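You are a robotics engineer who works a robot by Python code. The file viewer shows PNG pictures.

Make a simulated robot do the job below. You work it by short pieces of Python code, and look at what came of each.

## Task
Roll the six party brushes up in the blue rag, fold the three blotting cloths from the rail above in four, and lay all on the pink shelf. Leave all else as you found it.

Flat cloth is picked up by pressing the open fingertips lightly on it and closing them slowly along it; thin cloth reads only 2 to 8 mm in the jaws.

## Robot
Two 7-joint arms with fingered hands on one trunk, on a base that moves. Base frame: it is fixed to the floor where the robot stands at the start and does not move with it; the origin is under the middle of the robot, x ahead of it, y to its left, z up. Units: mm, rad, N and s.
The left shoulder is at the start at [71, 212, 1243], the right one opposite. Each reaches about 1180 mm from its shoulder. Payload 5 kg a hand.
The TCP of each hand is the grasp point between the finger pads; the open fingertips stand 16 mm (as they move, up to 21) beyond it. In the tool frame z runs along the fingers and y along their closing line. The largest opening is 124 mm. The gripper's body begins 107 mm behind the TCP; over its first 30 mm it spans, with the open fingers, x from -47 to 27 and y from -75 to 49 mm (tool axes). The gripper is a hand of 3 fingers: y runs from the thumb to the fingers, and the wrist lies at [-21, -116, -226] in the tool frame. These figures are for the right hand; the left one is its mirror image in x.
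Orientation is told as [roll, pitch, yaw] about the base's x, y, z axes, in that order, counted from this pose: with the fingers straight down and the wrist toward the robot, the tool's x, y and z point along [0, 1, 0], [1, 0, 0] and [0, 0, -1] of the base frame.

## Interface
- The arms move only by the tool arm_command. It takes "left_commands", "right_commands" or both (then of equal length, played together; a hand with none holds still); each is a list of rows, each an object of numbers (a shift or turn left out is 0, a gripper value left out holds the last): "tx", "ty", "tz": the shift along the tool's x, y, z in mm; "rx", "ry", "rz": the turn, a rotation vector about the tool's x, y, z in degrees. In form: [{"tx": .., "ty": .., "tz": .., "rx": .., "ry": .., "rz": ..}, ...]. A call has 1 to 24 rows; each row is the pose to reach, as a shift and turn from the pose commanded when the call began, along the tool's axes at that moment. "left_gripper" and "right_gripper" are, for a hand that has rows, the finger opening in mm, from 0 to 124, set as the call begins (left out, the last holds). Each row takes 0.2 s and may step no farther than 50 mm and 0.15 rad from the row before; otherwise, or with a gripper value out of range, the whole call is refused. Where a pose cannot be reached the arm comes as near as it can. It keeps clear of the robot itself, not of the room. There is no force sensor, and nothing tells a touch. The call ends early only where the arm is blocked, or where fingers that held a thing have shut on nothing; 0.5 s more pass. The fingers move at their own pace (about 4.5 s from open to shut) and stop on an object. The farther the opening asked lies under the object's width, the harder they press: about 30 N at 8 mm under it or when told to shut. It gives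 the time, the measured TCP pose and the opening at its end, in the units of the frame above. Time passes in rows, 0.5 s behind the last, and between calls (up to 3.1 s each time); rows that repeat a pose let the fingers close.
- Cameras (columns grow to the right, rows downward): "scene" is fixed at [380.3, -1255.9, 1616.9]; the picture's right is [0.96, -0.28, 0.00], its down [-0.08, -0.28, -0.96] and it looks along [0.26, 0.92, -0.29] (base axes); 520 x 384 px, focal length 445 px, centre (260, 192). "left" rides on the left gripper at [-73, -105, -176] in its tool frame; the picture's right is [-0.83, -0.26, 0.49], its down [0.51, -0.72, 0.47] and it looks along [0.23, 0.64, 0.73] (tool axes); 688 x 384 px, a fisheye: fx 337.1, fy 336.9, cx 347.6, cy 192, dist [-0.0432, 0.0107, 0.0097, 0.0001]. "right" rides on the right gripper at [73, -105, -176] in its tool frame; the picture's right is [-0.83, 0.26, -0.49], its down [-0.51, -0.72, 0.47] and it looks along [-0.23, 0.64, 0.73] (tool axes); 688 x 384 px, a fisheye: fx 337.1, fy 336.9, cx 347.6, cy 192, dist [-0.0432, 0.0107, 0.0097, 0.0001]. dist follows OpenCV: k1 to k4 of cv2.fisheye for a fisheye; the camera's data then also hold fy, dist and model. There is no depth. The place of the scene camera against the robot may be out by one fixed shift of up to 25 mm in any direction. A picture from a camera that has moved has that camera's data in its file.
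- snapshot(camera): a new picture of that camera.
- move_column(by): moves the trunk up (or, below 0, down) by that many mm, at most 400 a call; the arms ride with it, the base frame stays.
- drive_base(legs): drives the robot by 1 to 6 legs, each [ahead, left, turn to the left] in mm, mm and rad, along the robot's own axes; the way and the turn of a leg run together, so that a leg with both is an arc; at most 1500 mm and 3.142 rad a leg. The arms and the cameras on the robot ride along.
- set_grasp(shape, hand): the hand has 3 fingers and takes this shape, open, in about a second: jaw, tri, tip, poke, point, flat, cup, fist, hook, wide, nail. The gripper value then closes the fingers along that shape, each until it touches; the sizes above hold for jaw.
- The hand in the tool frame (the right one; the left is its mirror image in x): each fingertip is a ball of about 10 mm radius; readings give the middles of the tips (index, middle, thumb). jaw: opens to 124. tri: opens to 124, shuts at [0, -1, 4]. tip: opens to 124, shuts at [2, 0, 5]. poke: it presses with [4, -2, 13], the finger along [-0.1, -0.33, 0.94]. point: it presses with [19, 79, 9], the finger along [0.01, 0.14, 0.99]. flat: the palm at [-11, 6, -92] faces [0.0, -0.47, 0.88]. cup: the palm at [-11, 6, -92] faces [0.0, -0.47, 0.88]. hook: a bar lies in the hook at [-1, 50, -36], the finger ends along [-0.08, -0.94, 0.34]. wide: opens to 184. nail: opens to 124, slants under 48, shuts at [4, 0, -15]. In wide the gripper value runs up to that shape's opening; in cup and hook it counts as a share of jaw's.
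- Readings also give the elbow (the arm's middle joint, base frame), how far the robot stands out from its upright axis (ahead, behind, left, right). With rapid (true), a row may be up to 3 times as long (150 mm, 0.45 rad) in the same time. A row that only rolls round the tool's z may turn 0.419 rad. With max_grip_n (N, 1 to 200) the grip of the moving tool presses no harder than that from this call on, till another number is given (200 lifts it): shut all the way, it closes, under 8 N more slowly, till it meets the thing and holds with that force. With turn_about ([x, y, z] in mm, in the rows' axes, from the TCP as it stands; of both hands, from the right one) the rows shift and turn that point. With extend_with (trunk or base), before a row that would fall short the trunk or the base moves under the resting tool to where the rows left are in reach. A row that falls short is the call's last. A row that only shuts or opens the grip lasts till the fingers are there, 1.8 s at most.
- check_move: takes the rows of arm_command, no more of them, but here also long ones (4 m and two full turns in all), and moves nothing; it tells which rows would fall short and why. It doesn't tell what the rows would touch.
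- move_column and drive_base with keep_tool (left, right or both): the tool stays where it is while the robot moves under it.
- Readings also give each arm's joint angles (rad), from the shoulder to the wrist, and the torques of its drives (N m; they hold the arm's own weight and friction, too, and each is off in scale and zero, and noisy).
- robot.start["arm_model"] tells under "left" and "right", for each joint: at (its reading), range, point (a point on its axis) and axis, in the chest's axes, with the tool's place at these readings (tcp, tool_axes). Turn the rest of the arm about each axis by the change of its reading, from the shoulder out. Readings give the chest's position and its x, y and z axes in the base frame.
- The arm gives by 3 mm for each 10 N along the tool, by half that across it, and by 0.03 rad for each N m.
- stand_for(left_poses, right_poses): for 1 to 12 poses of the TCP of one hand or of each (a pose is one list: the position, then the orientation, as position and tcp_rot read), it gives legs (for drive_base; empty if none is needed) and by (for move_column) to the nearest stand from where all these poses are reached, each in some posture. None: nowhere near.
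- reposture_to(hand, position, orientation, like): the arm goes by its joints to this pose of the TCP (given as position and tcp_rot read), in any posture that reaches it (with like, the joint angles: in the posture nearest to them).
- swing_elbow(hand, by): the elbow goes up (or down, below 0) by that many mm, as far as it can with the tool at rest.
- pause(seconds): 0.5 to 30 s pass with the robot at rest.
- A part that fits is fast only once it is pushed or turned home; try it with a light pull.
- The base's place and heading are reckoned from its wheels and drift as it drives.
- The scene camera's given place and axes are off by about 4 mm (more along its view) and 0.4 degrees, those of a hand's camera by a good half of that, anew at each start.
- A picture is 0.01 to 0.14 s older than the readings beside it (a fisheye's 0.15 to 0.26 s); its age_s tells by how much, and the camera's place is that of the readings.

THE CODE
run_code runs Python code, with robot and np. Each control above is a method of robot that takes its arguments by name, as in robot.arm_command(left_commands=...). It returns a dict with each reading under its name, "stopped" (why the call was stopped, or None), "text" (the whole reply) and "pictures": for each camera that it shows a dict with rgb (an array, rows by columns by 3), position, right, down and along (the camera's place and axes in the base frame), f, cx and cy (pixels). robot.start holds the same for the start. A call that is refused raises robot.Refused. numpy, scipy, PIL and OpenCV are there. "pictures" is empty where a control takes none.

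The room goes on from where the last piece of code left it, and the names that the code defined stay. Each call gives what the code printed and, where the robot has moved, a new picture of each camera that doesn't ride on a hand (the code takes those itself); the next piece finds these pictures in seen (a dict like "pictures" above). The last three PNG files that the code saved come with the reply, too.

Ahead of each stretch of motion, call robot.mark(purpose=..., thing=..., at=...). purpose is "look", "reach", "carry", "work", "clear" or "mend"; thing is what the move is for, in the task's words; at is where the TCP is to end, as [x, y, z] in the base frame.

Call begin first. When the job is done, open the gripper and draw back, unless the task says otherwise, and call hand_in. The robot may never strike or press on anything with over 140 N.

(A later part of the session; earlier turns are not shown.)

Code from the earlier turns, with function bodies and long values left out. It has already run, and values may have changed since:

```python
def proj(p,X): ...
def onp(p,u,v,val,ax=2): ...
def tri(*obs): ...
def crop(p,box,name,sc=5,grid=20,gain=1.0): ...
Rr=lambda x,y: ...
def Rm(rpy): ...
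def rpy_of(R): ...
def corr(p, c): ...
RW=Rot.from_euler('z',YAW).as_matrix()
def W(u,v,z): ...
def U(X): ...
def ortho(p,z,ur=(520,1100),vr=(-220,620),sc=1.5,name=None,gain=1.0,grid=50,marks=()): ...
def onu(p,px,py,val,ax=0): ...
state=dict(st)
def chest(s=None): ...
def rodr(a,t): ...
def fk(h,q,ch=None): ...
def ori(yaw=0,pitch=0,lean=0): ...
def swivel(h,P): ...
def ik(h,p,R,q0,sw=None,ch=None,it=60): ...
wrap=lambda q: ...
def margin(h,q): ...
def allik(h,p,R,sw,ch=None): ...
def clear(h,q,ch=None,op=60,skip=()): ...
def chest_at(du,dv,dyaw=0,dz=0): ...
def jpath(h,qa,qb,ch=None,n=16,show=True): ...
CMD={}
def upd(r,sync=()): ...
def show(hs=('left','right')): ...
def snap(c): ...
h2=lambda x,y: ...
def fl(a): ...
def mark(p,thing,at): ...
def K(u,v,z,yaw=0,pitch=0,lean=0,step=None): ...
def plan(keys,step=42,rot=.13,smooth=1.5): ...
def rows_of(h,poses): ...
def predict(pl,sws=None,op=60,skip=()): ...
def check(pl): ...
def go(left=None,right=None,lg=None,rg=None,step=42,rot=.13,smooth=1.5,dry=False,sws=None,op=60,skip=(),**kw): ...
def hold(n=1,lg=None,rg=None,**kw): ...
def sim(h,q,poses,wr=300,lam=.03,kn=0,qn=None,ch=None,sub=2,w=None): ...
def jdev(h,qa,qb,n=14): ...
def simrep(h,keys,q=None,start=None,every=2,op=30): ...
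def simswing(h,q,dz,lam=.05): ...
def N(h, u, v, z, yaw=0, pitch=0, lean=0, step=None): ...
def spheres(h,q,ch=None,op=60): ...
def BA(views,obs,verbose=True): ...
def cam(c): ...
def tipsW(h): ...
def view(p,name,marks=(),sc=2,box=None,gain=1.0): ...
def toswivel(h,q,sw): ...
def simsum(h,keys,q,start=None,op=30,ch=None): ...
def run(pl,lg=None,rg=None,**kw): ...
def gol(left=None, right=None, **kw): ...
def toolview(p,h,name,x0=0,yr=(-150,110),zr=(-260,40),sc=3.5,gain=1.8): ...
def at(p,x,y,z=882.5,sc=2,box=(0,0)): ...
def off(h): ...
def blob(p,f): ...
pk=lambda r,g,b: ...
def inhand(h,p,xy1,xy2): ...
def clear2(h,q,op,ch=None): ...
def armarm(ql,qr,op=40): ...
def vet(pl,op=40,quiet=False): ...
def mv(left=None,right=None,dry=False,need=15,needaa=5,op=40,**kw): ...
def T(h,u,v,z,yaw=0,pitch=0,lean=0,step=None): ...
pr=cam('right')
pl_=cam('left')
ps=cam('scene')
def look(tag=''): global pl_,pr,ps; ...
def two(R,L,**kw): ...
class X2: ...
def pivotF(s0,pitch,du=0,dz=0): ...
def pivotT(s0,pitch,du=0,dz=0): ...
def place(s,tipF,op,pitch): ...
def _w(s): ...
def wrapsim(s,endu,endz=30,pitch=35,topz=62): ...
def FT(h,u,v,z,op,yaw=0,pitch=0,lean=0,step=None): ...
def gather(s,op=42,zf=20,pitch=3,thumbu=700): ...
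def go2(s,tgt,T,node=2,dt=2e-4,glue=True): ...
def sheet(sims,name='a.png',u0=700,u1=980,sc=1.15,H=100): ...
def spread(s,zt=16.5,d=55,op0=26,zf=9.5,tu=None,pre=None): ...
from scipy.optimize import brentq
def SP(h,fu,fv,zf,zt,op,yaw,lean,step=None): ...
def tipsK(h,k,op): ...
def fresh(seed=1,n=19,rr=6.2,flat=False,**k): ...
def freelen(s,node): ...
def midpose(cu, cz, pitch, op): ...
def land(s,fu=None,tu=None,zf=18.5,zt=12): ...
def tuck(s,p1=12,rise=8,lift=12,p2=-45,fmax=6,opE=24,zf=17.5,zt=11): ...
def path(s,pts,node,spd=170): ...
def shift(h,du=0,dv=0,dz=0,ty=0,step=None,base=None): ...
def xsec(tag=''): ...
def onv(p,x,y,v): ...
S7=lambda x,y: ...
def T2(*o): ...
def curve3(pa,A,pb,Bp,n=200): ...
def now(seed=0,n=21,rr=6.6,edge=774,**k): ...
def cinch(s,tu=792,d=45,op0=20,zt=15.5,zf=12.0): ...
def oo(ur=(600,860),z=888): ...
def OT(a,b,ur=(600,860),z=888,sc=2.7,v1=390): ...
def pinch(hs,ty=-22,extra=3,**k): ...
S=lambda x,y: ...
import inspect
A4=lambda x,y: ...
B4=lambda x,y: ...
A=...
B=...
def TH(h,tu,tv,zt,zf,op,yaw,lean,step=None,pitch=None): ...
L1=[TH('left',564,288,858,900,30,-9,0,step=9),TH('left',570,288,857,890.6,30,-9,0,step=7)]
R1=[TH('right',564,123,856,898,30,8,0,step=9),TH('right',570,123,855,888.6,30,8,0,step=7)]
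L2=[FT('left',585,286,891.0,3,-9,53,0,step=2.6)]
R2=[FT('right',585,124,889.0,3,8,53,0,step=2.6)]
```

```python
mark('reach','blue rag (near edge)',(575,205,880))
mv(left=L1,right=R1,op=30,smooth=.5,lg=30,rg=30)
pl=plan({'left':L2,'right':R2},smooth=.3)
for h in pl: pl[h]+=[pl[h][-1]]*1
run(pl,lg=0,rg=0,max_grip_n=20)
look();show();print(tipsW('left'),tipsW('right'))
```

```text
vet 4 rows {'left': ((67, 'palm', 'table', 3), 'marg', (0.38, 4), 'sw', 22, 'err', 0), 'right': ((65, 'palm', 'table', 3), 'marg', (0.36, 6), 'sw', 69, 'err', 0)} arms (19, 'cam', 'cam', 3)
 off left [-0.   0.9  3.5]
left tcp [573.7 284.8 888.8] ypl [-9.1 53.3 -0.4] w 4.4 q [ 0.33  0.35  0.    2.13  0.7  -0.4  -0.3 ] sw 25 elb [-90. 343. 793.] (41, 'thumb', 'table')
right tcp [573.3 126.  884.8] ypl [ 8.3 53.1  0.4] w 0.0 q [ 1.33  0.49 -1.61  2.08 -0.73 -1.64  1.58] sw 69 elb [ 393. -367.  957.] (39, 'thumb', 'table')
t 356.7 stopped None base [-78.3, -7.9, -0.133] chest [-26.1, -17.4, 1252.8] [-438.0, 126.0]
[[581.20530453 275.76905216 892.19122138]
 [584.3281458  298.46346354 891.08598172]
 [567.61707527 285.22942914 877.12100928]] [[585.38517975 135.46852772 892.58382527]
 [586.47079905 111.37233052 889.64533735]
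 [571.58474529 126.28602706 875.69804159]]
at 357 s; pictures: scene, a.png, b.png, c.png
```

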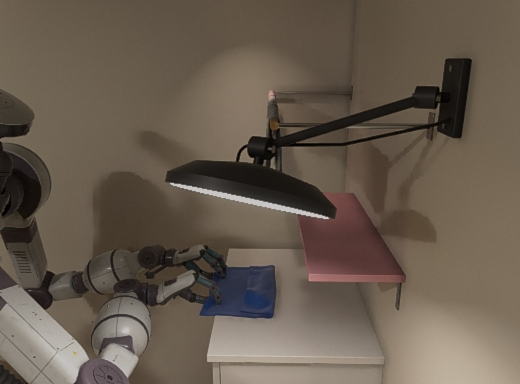

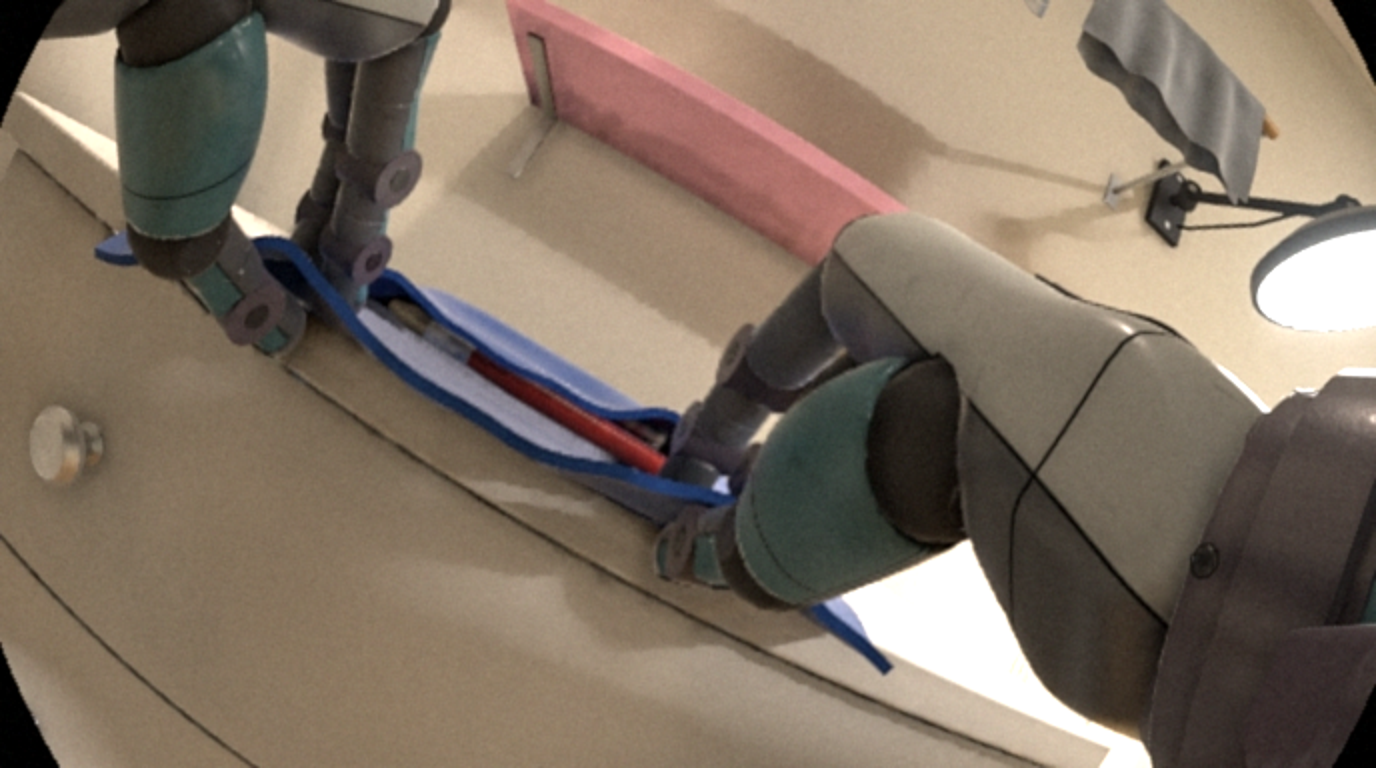

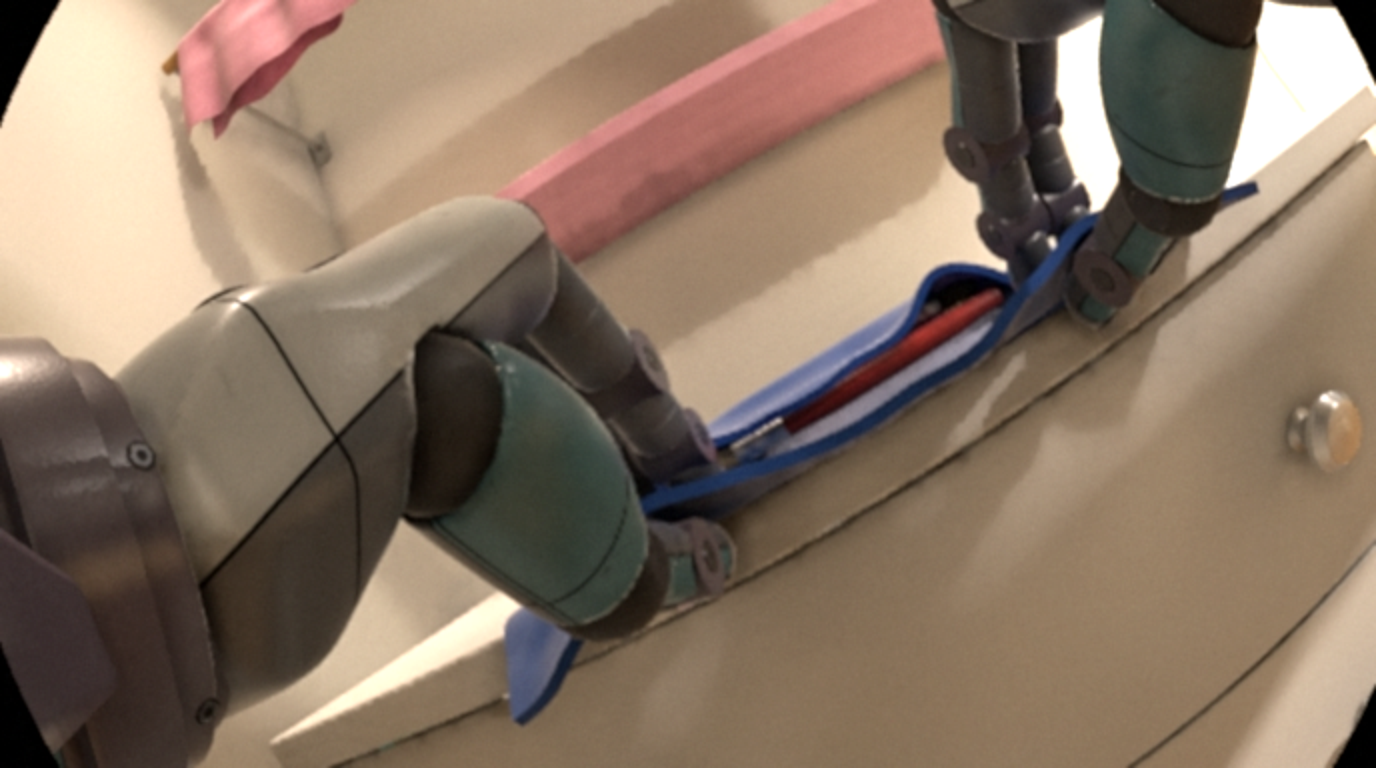

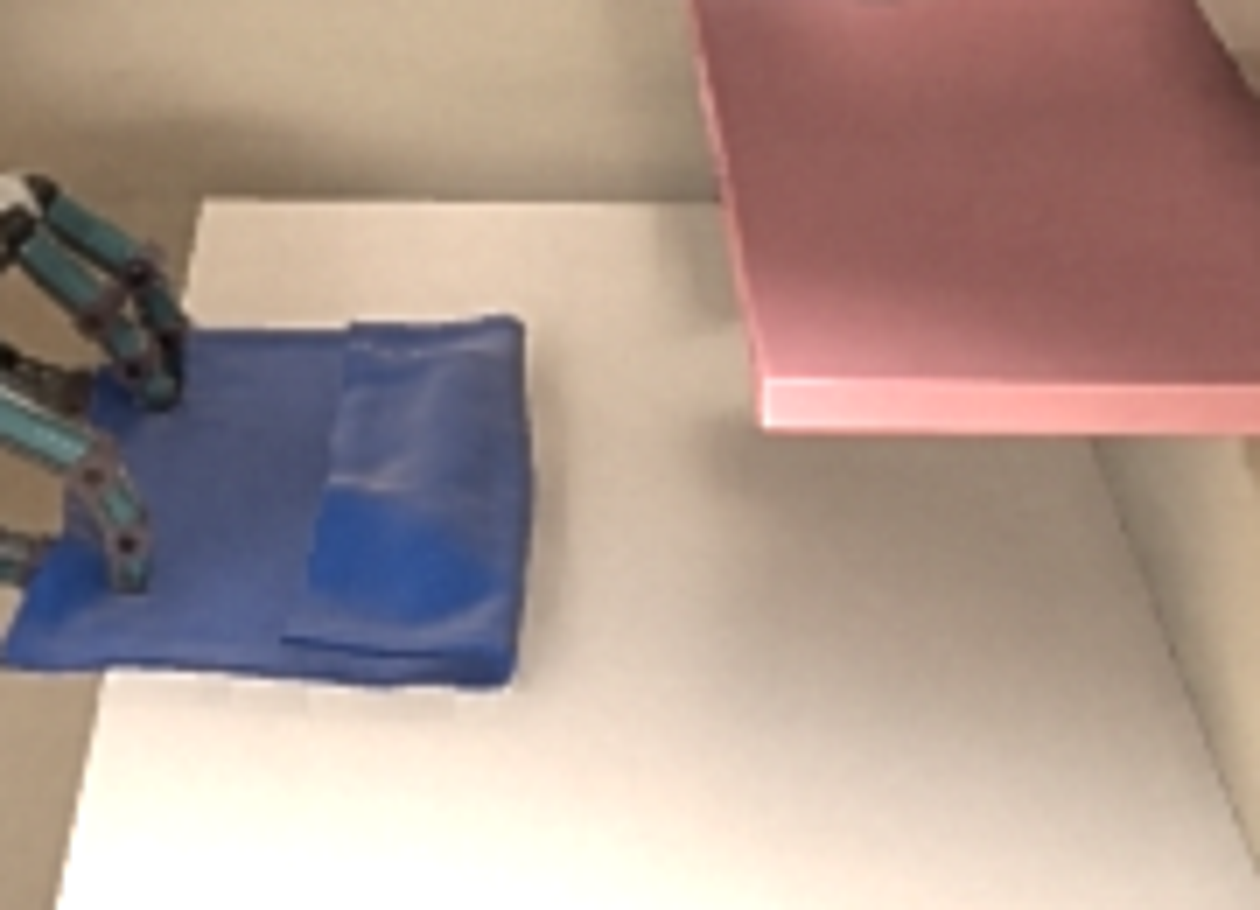

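```python
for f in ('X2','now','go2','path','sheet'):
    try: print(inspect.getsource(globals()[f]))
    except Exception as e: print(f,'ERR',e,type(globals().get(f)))
for x,y in [(8,665),(515,680),(532,490),(522,322),(285,636),(310,560),(332,480),(350,328)]:
    print((x,y),U(onp(ps,*S7(x,y),883)).round(0))
```

```text
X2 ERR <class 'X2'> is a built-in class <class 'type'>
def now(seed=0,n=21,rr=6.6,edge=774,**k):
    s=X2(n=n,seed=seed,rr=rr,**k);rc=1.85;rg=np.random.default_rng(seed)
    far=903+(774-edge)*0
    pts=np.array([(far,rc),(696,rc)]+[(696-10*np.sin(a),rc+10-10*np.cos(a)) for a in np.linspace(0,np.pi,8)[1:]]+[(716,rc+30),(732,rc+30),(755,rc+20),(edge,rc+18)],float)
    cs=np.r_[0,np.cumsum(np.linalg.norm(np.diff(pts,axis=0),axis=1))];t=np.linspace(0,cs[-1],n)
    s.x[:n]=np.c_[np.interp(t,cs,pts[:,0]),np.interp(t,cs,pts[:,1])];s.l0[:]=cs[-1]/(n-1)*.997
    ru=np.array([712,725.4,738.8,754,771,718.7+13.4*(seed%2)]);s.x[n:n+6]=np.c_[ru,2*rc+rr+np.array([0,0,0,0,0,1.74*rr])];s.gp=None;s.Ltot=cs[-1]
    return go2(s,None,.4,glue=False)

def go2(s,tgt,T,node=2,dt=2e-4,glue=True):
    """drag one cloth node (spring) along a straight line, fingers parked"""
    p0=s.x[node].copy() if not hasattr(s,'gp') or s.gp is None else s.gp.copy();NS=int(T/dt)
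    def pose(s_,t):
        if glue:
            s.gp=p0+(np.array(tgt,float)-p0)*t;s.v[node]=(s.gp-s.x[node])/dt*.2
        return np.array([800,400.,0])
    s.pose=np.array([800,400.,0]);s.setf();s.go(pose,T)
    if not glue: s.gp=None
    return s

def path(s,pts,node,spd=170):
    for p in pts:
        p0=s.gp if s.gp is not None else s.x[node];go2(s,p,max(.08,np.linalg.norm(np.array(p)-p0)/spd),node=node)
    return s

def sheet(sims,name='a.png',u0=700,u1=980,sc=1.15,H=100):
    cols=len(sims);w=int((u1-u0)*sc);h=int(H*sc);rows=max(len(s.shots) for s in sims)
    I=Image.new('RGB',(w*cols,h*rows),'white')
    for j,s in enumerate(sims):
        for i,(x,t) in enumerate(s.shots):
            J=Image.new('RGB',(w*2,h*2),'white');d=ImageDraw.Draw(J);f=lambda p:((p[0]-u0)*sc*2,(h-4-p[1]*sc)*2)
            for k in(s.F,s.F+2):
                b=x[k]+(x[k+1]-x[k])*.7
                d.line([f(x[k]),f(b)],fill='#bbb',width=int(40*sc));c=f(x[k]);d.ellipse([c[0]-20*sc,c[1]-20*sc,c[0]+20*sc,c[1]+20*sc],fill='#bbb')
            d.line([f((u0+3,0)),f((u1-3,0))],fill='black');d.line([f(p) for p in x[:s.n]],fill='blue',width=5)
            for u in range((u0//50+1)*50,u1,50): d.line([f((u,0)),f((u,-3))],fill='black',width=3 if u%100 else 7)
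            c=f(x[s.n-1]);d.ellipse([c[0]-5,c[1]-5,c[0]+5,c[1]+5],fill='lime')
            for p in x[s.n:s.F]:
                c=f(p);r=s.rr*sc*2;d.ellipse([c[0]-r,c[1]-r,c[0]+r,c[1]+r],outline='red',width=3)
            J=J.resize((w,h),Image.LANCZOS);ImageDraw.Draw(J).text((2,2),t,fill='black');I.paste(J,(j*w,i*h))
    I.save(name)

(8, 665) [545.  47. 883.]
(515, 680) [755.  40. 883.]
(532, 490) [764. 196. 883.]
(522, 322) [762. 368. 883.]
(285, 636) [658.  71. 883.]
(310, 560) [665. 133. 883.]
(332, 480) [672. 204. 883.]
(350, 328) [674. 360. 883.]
at 357 s; pictures: none, as the robot has not moved
```

```python
import time
def now2(seed=0,n=21,rr=6.6,**k):
    s=X2(n=n,seed=seed,rr=rr,**k);rc=1.85
    pts=np.array([(902,rc),(698,rc)]+[(698-10*np.sin(a),rc+10-10*np.cos(a)) for a in np.linspace(0,np.pi,8)[1:]]+[(722,rc+30),(738,rc+30),(760,rc+20),(777,rc+18)],float)
    cs=np.r_[0,np.cumsum(np.linalg.norm(np.diff(pts,axis=0),axis=1))];t=np.linspace(0,cs[-1],n)
    s.x[:n]=np.c_[np.interp(t,cs,pts[:,0]),np.interp(t,cs,pts[:,1])];s.l0[:]=cs[-1]/(n-1)*.997
    ru=np.array([700,723,736.4,750,766,729.7]);s.x[n:n+6]=np.c_[ru,2*rc+rr+np.array([0,0,0,0,0,1.74*rr])];s.gp=None;s.Ltot=cs[-1]
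    return go2(s,None,.4,glue=False)
M=lambda P:[(1450-u,z-877) for u,z in P]
paths=[[(600,925),(640,965),(685,980),(730,968),(760,940),(778,905)],
       [(600,925),(640,965),(690,992),(740,985),(775,950),(795,905)],
       [(600,925),(640,965),(690,1000),(750,1000),(790,965),(815,910)],
       [(600,925),(640,960),(690,972),(740,945),(775,920),(795,905)]]
t0=time.time();sims=[]
for P in paths:
    s=now2(Lg=22);s.shot('start');P=M(P)
    path(s,P[:3],2);s.shot('3');path(s,P[3:4],2);s.shot('4');path(s,P[4:5],2);s.shot('5');path(s,P[5:],2);s.shot('6');go2(s,None,.5,glue=False);s.shot('rel');sims.append(s)
    if time.time()-t0>200: break
print(s.Ltot,time.time()-t0);sheet(sims,u0=610,u1=880,sc=1.2,H=130)
```

```text
318.43626546969693 14.168956518173218
at 357 s; pictures: a.png
```

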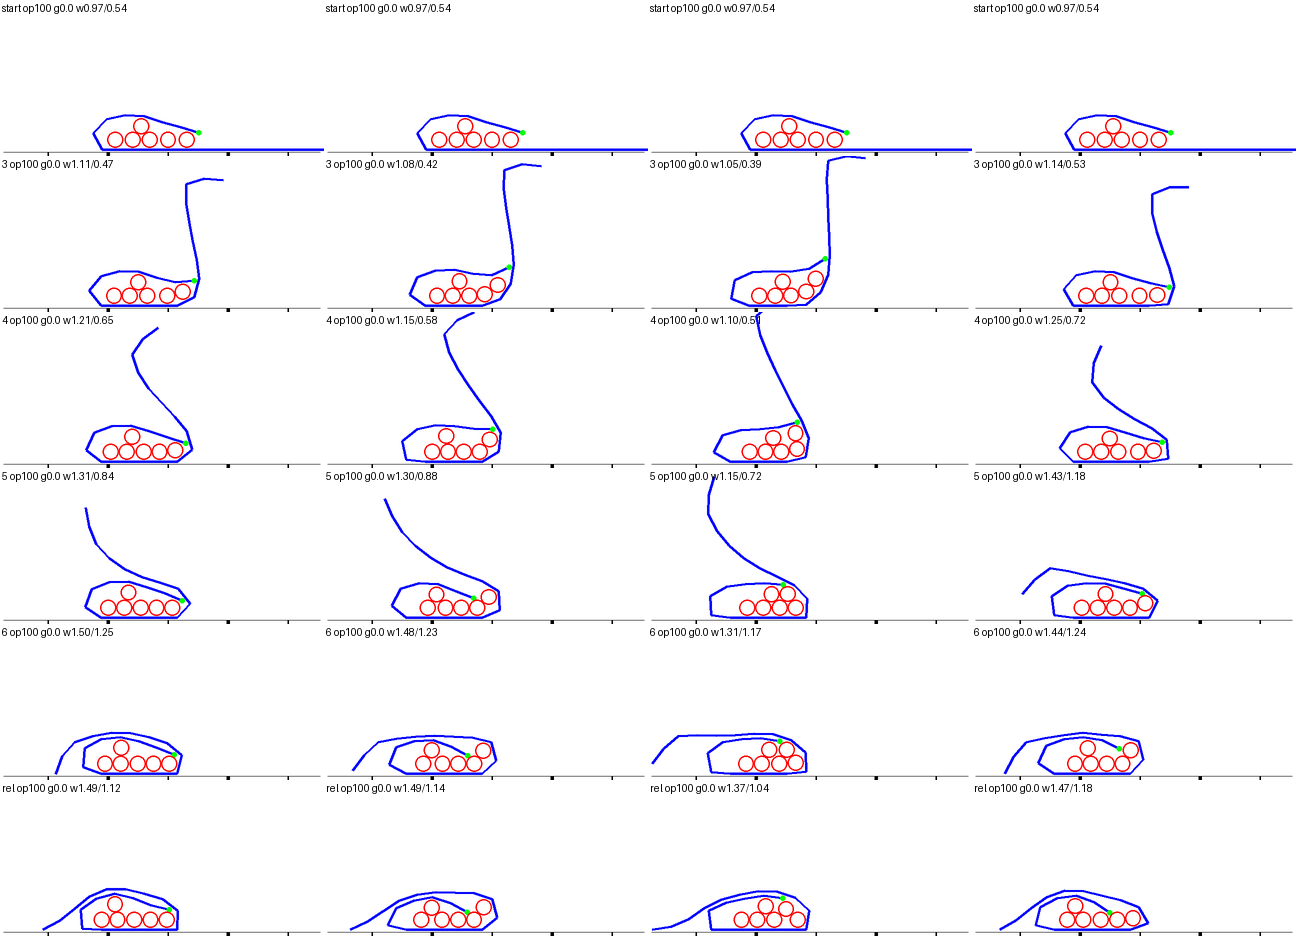

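```python
def PK(h,u,v,z,yaw,pitch,lean=0,step=None):
    R=ori(yaw,pitch,lean);return (W(u,v,z)-R@np.array([0,0,4.]),R,step)
print(U(CMD['left'][0]+CMD['left'][1][:,2]*4),U(CMD['right'][0]+CMD['right'][1][:,2]*4))
P=[(582,900,50,14),(600,926,42,20),(640,963,26,26),(685,977,13,26),(728,965,5,24),(752,941,0,20),(762,919,-2,14)]
Lw=[PK('left',u+3*(i>1),285,z+2,-9,p,0,s) for i,(u,z,p,s) in enumerate(P)]
Rw=[PK('right',u-2*(i>1),125,z,8,p,0,s) for i,(u,z,p,s) in enumerate(P)]
pl,Q=mv(left=Lw,right=Rw,op=3,smooth=1,dry=True)
```

```text
[576.92052296 283.43229597 882.93718742] [576.96656612 126.70831927 880.93718742]
 vet 14 rows {'left': ((50, 'palm', 'shelf', 11), 'marg', (0.33, 4), 'sw', 21, 'err', 0), 'right': ((55, 'palm', 'shelf', 11), 'marg', (0.36, 4), 'sw', 63, 'err', 0)} arms (-11, 'cam', 'cam', 13)
 check: every row is in reach
left fingertips at the last pose, as now bent (base frame): [[819.0, 41.0, 920.0], [827.0, 59.0, 920.0], [805.0, 55.0, 923.0]]
right fingertips at the last pose, as now bent (base frame): [[777.0, -99.0, 917.0], [770.0, -122.0, 917.0], [755.0, -103.0, 919.0]]
at 358 s; pictures: scene
```

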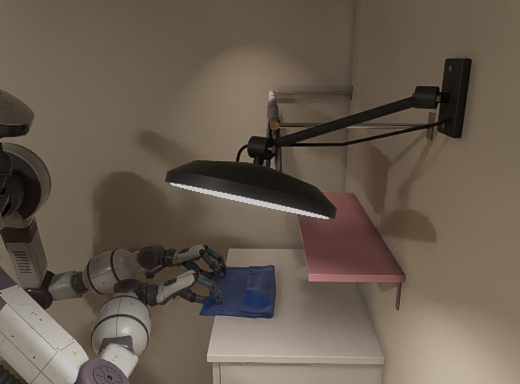

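```python
ln=[0,1.5,3.5,5,6,6,6]
Lw=[PK('left',u+3*(i>1),284,z+2,-9,p,ln[i],s) for i,(u,z,p,s) in enumerate(P)]
Rw=[PK('right',u-2*(i>1),126,z,8,p,-ln[i],s) for i,(u,z,p,s) in enumerate(P)]
mark('work','blue rag (roll the flap over the brushes)',(762,205,922))
mv(left=Lw,right=Rw,op=3,smooth=1)
look();show();print(tipsW('left'),tipsW('right'))
```

```text
vet 14 rows {'left': ((50, 'palm', 'shelf', 11), 'marg', (0.33, 4), 'sw', 22, 'err', 0), 'right': ((55, 'palm', 'shelf', 11), 'marg', (0.36, 4), 'sw', 64, 'err', 0)} arms (18, 'cam', 'cam', 0)
left tcp [765.5 284.9 925.1] ypl [-8.9 -1.8  6.1] w 0.0 q [ 1.23  0.28 -0.26  1.49  0.58 -1.54  0.01] sw 22 elb [280. 368. 933.] (60, 'palm', 'shelf')
right tcp [760.7 125.4 922.8] ypl [ 8.  -2.  -5.9] w 0.0 q [ 1.58  0.42 -1.12  1.58  0.67 -1.41  1.06] sw 63 elb [ 467. -323. 1061.] (63, 'palm', 'shelf')
t 361.2 stopped None base [-78.3, -7.9, -0.133] chest [-25.9, -17.3, 1253.1] [-438.0, 126.0]
[[766.4889841  275.10601959 920.50466767]
 [768.85854199 300.39554244 918.75960908]
 [750.16681418 287.08122465 921.67992636]] [[771.46357697 137.09838541 918.18326348]
 [768.16881777 110.42398472 915.64339942]
 [752.91324521 126.24760067 918.94198763]]
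at 361 s; pictures: scene, a.png, b.png, c.png
```

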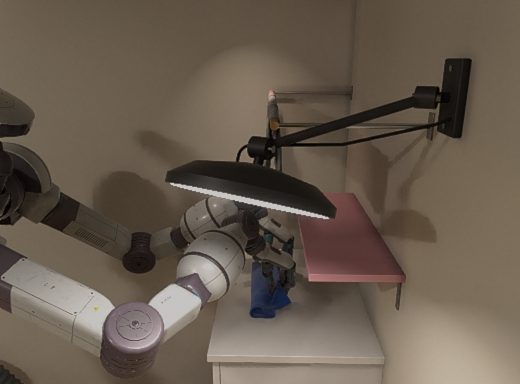

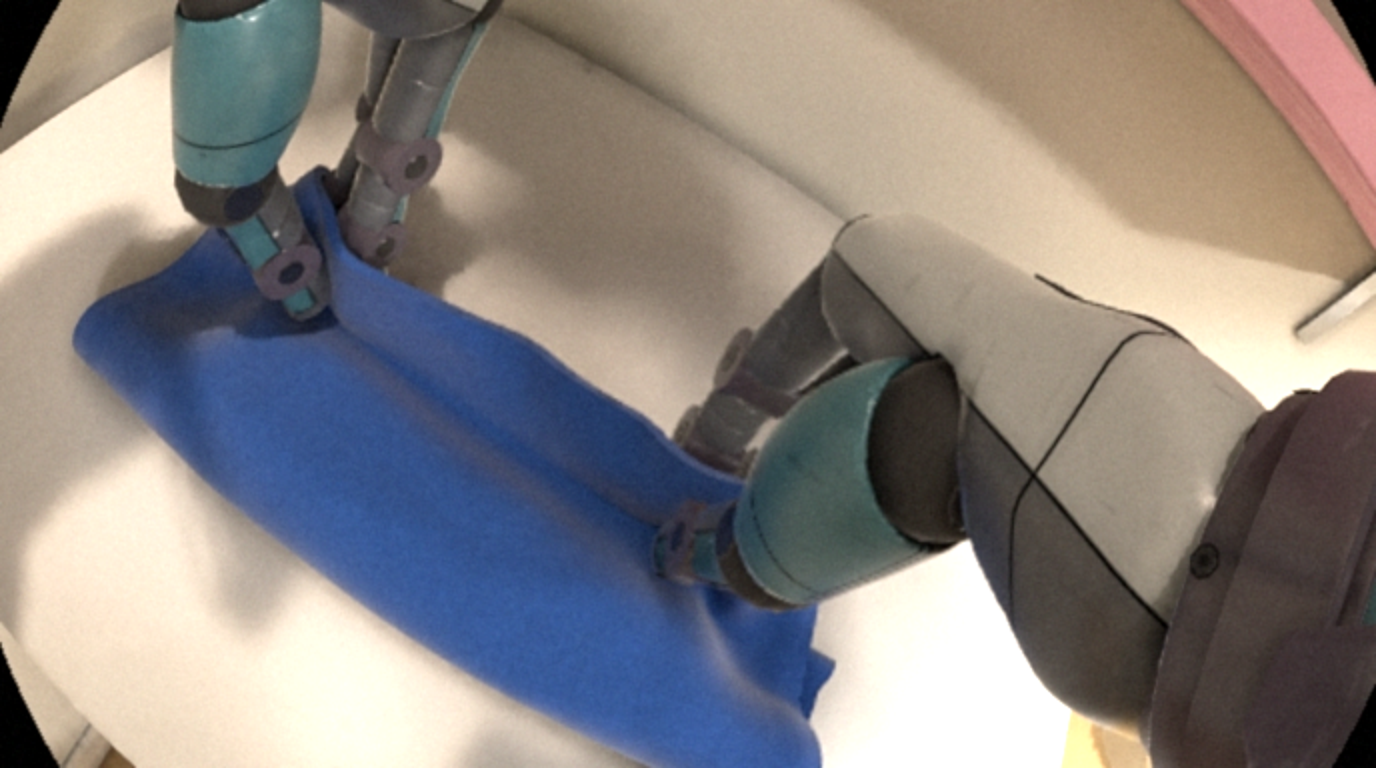

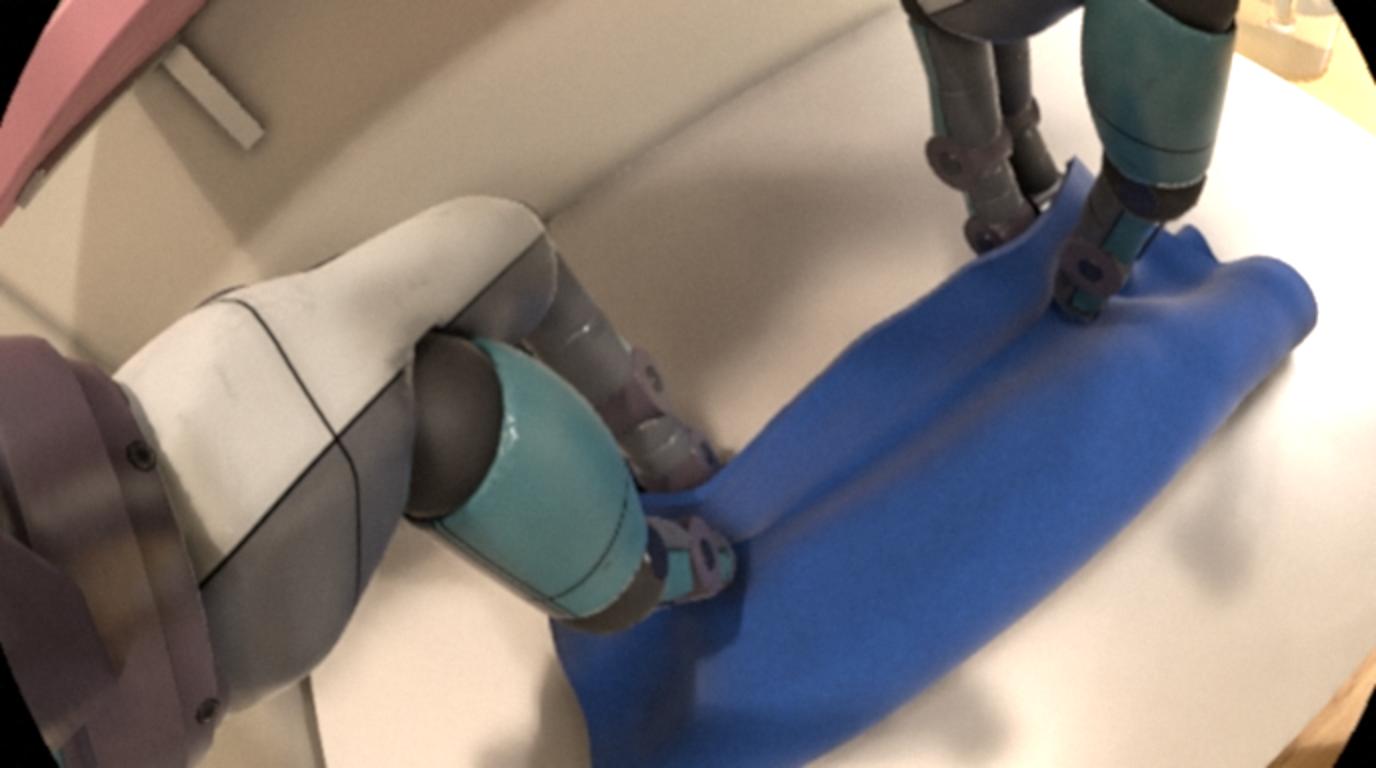

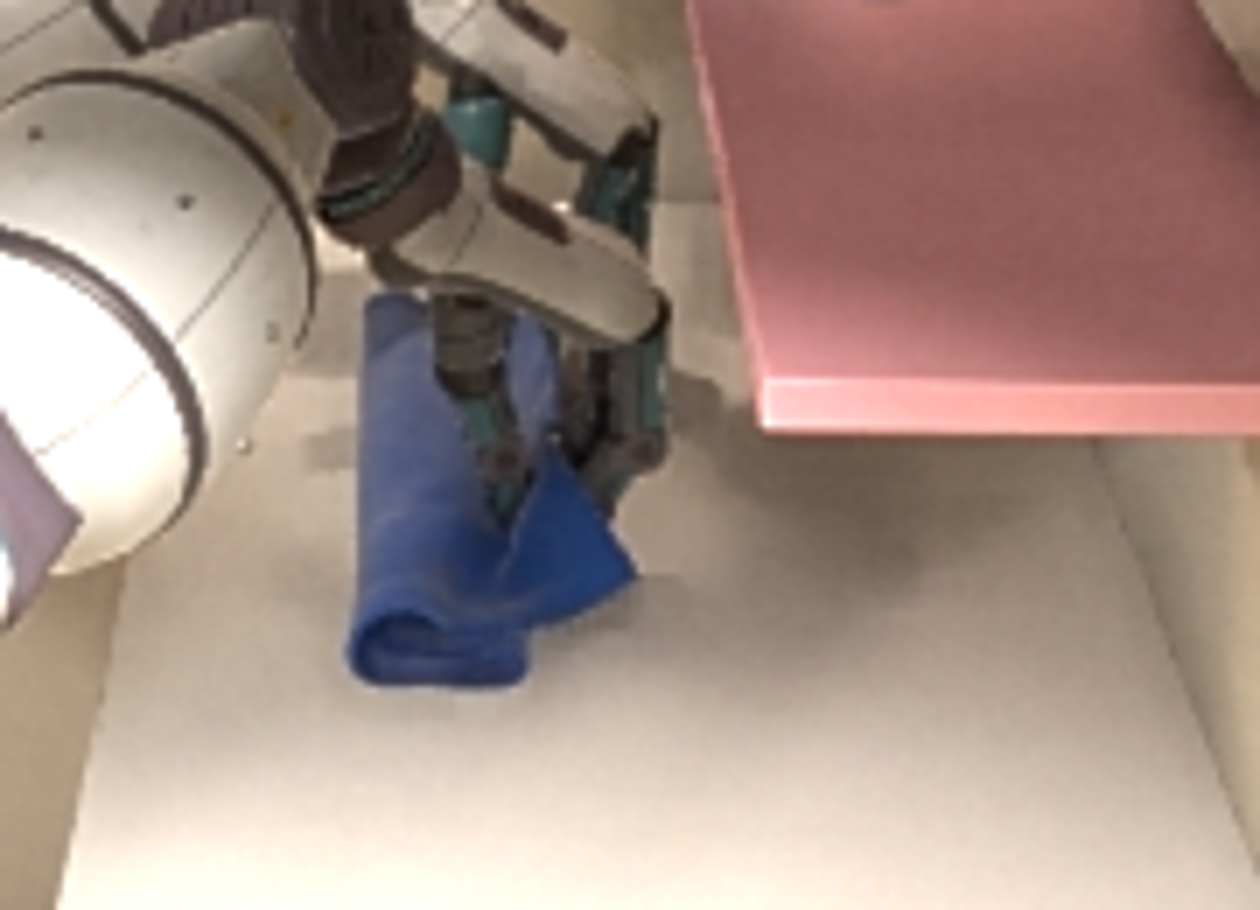

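```python
def avg(c,n=8):
    ps_=[cam(c) for _ in range(n)];p=dict(ps_[0]);p['rgb']=np.mean([q['rgb'].astype(float) for q in ps_],0);return p
pa=avg('scene');view(pa,'c.png',sc=20,box=(244,285,300,325),gain=2.6)
for x,y in [(348,655),(358,480),(368,300),(528,660),(637,577)]:
    print((x,y),U(onp(ps,*S7(x,y),890)).round(0))
print([at(pr,x,y,890) for x,y in[(75,345),(210,480),(400,625),(600,750)]])
print([at(pl_,x,y,890) for x,y in[(1315,320),(1150,505),(980,650),(820,760)]])
```

```text
(348, 655) [686.  46. 890.]
(358, 480) [684. 191. 890.]
(368, 300) [683. 378. 890.]
(528, 660) [760.  43. 890.]
(637, 577) [808. 109. 890.]
[array([681.4, 362.5, 890. ]), array([683.9, 273.2, 890. ]), array([687.3, 189. , 890. ]), array([687.1, 112.3, 890. ])]
[array([687.6,  39. , 890. ]), array([684.8, 153.9, 890. ]), array([682.8, 229.6, 890. ]), array([680. , 291.3, 890. ])]
at 362 s; pictures: c.png
```

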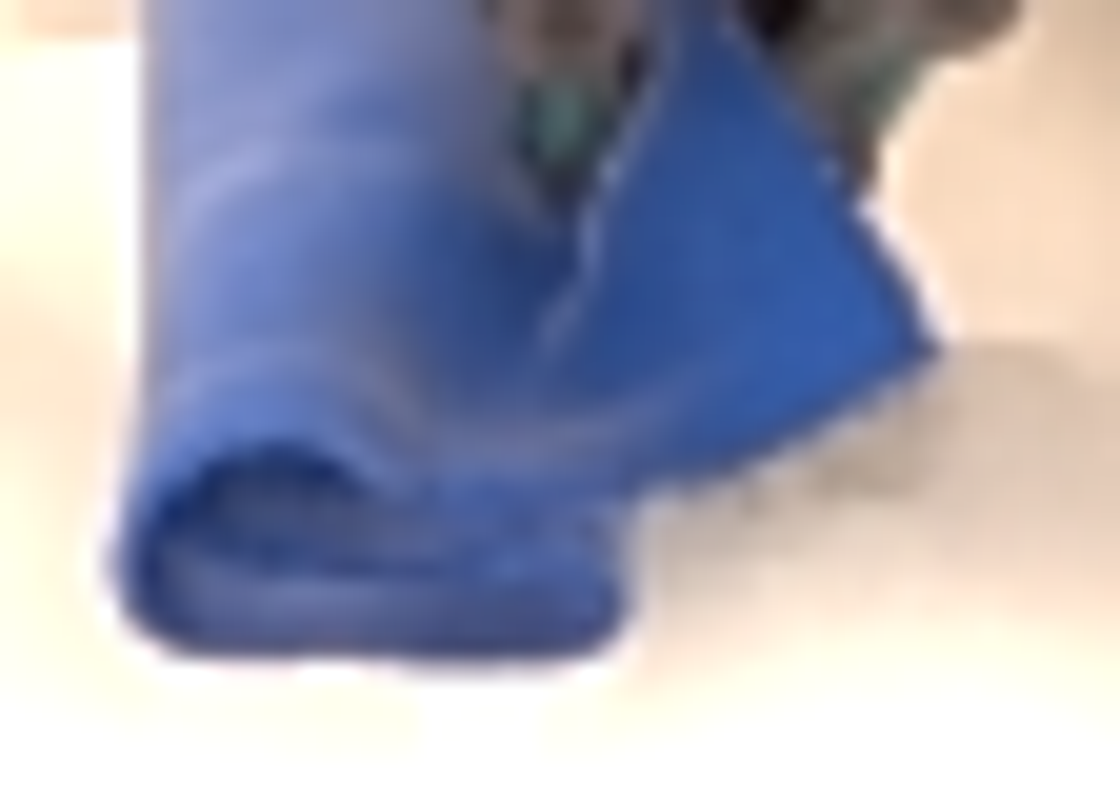

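```python
import copy
def real(seed=0,n=21,rr=6.6,**k):
    s=X2(n=n,seed=seed,rr=rr,**k);rc=1.85;rg=np.random.default_rng(seed)
    pts=np.array([(552,rc),(750,rc)]+[(750+10*np.sin(a),rc+10-10*np.cos(a)) for a in np.linspace(0,np.pi,8)[1:]]+[(728,rc+30),(712,rc+30),(690,rc+20),(677,rc+18)],float)
    cs=np.r_[0,np.cumsum(np.linalg.norm(np.diff(pts,axis=0),axis=1))];t=np.linspace(0,cs[-1],n)
    s.x[:n]=np.c_[np.interp(t,cs,pts[:,0]),np.interp(t,cs,pts[:,1])];s.l0[:]=cs[-1]/(n-1)*.997
    ru=np.array([748,727,713.6,700,685,720.3])+np.r_[rg.normal(0,1.5),0,0,0,-abs(rg.normal(0,1)),0];s.x[n:n+6]=np.c_[ru,2*rc+rr+np.array([0,0,0,0,0,1.74*rr])];s.gp=None;s.Ltot=cs[-1]
    s.pose=np.array([500,400.,0]);s.setf();s.go(s.pose,.4);return s
def held(s,keys,spd=120):
    """keys: (u,z,pitch) of the TCP; nodes 1,2 ride in the shut hand"""
    for k in keys:
        k=np.array([k[0],k[1]-877,k[2]],float);p0=s.pose.copy();T=max(.1,np.linalg.norm((k-p0)*[1,1,.4])/spd)
        def pose(s_,t):
            p=p0+(k-p0)*t;a=np.radians(p[2]);z=np.array([np.sin(a),-np.cos(a)]);s.fz=0
            for nd,d in((2,4),(1,4-s.l0[1])): s.v[nd]=(p[:2]+z*d-s.x[nd])/2e-4*.2
            return p
        s.go(pose,T)
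    return s
def H(s,keys,spd=100,op=None,fmax=6,T=None):
    for k in keys:
        k=np.array([k[0],k[1]-877,k[2]],float);s.go(k,T or max(.1,np.linalg.norm((k-s.pose)*[1,1,.4])/spd),op=op,fmax=fmax)
    return s
def wrapped(seed,**k):
    s=real(seed,**k);s.op=4.6
    go2(s,(590,20),.3,node=2)
    s.pose=np.array([586,20.,80]);s.setf()
    held(s,[(600,926,42),(640,965,26),(685,981,13),(728,969,5),(752,945,0),(763,923,-2)]);return s
t0=time.time();base=[wrapped(i,Lg=Lg) for i,Lg in((0,20),(1,25))]
sims=[]
for b in base:
    for keys in ([(763,923,-2)],[(780,912,-2),(786,897,-2)],[(782,912,5),(787,897,20)]):
        s=copy.deepcopy(b);s.shot('0');held(s,keys);s.shot('c');p=s.pose.copy()
        H(s,[(p[0]+10,p[1]+877,p[2])],op=25,T=.8);s.shot('o');H(s,[(p[0]+15,p[1]+877+50,p[2])],op=40);s.go(s.pose,.4);s.shot('up');sims.append(s)
print(base[0].Ltot,time.time()-t0);sheet(sims,u0=660,u1=850,sc=1.2,H=110)
```

```text
306.63806108622833 23.074084758758545
at 362 s; pictures: a.png
```

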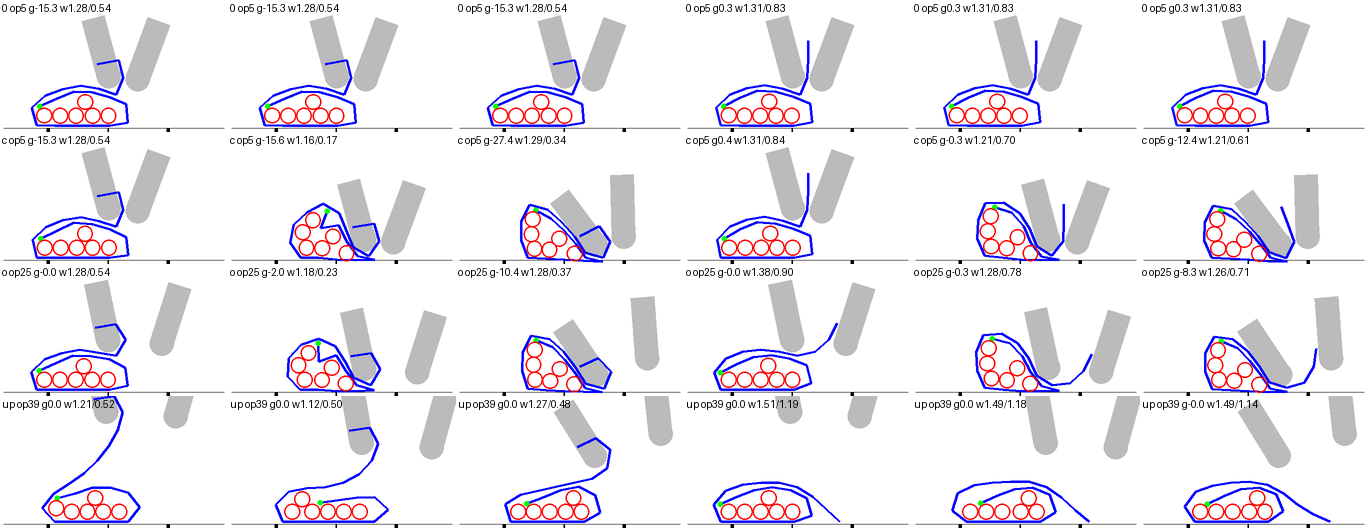

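```python
rel=sims[3];t0=time.time();out=[]
def grip(b,uc=745,op0=124,pitch=0,zt=889.5,fmax=6):
    s=copy.deepcopy(b);s.shots=[];s.op=op0;s.pose=np.array([uc,80.,pitch]);s.setf();s.fz=0
    H(s,[(uc,zt+5,pitch)],spd=200);s.shot('dn')
    H(s,[(uc-15,zt+5,pitch)],op=0,T=1.5,fmax=fmax);s.shot('cl');H(s,[(uc-18,zt+5,pitch)],op=0,T=1.6,fmax=fmax);s.shot('cl2')
    H(s,[(uc-18,zt+50,pitch)],op=0,fmax=fmax);s.shot('up');return s
G=[grip(rel,740,124,0,888),grip(rel,735,110,0,889,fmax=3),grip(rel,728,100,6,893,fmax=6),grip(sims[5],755,124,0,888)]
print(time.time()-t0);sheet(G,u0=650,u1=850,sc=1.5,H=110)
```

```text
21.18075680732727
at 362 s; pictures: a.png
```

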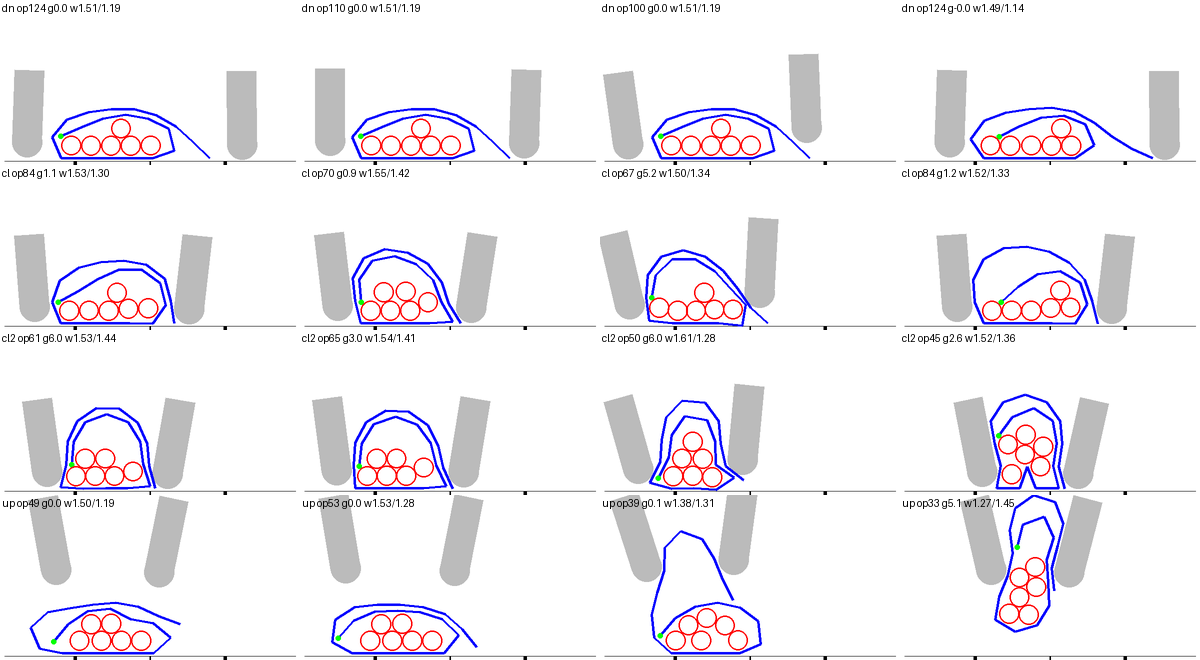

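```python
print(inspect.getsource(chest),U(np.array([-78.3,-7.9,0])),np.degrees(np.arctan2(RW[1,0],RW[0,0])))
def simseq(stages,q0=None,c0=None,verbose=True):
    """stages: list of (keys dict, op, chest shift (du,dv,dz)); virtual run"""
    saved=dict(CMD);q=q0 or {h:np.array(state[h+'_joint angles']) for h in('left','right')};q=dict(q);cp,cR=chest()
    if c0: CMD.update(c0)
    try:
        for keys,op,d in stages:
            ch=(cp+W(*d),cR);pl=plan(keys,step=30,rot=.1,smooth=1);Q={}
            for h in('left','right'):
                ps_=pl.get(h,[CMD[h][:2]]*len(next(iter(pl.values()))))
                Q[h]=sim(h,q[h],[CMD[h][:2]]*6+ps_,ch=ch)[6:];q[h]=Q[h][-1];CMD[h]=ps_[-1]
                if h in pl:
                    cl=min(clear2(h,qq,op,ch)+(i,) for i,qq in enumerate(Q[h]));mg=min((round(float(margin(h,qq).min()),2),int(margin(h,qq).argmin())+1) for qq in Q[h])
                    err=max(np.linalg.norm(fk(h,qq,ch)[0]-p[0]) for qq,p in zip(Q[h],ps_))
                    if verbose: print('  ',h,len(ps_),cl,'marg',mg,'sw',round(swivel(h,fk(h,q[h],ch)[2])),'err',round(err),q[h].round(2))
            aa=min(min((round(np.linalg.norm(c-d_)-r-s),n,m) for n,c,r in spheres('left',a,ch,op) for m,d_,s in spheres('right',b,ch,op)) for a,b in zip(Q['left'],Q['right']))
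            if verbose: print('   arms',aa)
        return q,dict(CMD)
    finally: CMD.update(saved)
def two(u,vl,vr,z,p,ln,yaw=0,step=None,dzl=2): return K(u,vl,z+dzl,-yaw,p,ln,step),K(u,vr,z,yaw,p,-ln,step)
def kk(*ks): return {'left':[k[0] for k in ks],'right':[k[1] for k in ks]}
for ln in (15,30):
  for d in ((0,0,0),(120,0,0),(120,0,-60)):
    print('lean',ln,d)
    simseq([(kk(two(728,336,70,950,2,ln),two(728,336,70,897,2,ln)),105,(0,0,0)),
        (kk(two(715,330,64,960,10,ln),two(690,290,24,1100,35,ln),two(720,250,-16,1200,42,ln),two(880,240,-26,1195,42,ln),two(975,240,-26,1175,35,ln),two(990,240,-26,1165,30,ln)),20,d)])
```

```text
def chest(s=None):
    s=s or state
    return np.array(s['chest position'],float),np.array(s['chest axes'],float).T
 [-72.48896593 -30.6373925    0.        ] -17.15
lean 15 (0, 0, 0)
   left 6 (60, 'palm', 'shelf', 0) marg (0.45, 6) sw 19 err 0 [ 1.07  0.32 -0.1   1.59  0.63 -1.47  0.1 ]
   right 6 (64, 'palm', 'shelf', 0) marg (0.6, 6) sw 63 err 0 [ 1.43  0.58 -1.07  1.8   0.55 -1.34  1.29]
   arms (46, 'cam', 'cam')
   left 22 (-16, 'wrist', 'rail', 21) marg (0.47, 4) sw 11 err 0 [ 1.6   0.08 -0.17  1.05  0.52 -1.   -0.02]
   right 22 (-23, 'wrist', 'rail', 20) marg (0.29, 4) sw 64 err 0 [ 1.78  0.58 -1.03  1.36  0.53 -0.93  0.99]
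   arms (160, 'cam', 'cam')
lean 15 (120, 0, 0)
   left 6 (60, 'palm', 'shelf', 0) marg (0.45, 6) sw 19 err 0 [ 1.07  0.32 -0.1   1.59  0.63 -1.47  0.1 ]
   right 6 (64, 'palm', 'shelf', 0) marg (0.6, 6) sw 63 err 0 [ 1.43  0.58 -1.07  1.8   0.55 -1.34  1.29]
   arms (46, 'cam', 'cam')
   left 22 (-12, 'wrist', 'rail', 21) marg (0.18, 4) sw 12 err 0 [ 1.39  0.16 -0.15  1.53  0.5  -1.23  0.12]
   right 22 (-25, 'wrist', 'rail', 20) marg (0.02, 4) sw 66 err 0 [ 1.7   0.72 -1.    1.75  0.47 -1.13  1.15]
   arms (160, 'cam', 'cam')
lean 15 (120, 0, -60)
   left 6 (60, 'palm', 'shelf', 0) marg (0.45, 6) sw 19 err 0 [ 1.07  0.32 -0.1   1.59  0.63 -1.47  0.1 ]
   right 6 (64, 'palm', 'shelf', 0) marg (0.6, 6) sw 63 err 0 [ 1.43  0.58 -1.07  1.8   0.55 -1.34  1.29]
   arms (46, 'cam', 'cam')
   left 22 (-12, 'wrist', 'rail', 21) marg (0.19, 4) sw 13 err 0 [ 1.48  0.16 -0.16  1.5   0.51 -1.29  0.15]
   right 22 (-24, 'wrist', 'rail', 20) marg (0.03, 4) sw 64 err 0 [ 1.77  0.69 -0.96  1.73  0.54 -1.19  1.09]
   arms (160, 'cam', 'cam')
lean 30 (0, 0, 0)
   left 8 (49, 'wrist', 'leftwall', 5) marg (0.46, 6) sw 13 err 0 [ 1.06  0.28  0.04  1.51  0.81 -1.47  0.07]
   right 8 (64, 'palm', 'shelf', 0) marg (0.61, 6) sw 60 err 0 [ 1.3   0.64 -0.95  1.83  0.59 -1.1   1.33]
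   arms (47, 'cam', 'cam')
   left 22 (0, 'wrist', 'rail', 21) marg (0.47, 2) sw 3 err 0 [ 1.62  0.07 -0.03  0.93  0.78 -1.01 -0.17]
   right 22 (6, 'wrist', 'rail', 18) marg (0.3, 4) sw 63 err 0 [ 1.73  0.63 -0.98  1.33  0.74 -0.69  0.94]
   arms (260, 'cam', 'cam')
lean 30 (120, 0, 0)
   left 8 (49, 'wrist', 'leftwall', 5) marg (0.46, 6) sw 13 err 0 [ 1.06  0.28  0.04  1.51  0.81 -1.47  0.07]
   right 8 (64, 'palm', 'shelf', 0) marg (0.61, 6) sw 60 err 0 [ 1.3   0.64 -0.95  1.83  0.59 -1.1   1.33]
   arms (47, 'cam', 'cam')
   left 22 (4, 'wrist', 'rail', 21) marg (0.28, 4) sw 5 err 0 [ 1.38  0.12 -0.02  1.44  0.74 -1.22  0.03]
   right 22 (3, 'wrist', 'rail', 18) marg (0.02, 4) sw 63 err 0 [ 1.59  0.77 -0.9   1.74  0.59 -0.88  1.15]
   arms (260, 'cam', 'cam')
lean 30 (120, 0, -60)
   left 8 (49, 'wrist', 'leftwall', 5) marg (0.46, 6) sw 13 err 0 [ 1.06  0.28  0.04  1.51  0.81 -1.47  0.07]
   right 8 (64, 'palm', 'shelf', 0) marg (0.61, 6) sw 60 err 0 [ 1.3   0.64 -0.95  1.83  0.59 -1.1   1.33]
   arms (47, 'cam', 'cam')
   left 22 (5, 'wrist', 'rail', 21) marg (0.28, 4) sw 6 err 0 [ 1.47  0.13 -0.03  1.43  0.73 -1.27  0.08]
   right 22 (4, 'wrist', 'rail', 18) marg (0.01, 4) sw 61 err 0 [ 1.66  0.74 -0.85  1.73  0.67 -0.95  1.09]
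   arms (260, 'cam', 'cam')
at 362 s; pictures: none, as the robot has not moved
```

```python
Lr=[K(776,285,927,-9,0,6,2.9),K(794,287,944,-8,8,7,9),K(780,305,962,-4,8,13,14),K(735,335,955,0,2,20,20)]
Rr=[K(771,125,925,8,0,-6,2.9),K(789,123,942,7,8,-7,9),K(775,103,960,4,8,-13,14),K(735,72,953,0,2,-20,20)]
mark('reach','blue rag roll (its two ends)',(735,204,954))
mv(left=Lr,right=Rr,op=80,smooth=1,lg=108,rg=108)
look();show()
```

```text
vet 13 rows {'left': ((34, 'palm', 'shelf', 8), 'marg', (0.46, 6), 'sw', 17, 'err', 0), 'right': ((38, 'palm', 'shelf', 8), 'marg', (0.6, 6), 'sw', 62, 'err', 0)} arms (25, 'cam', 'cam', 0)
left tcp [736.  335.5 955.1] ypl [ 0.1  2.1 20.1] w 110.9 q [ 1.14  0.31 -0.05  1.58  0.7  -1.55  0.13] sw 16 elb [247. 383. 910.] (68, 'palm', 'shelf')
right tcp [735.3  71.7 953.2] ypl [ -0.2   1.9 -20.2] w 108.3 q [ 1.47  0.6  -1.01  1.83  0.63 -1.32  1.3 ] sw 62 elb [ 427. -410. 1036.] (69, 'palm', 'shelf')
t 364.7 stopped None base [-78.3, -7.9, -0.133] chest [-25.6, -17.3, 1252.5] [-438.0, 126.0]
at 365 s; pictures: scene, a.png, b.png, c.png
```

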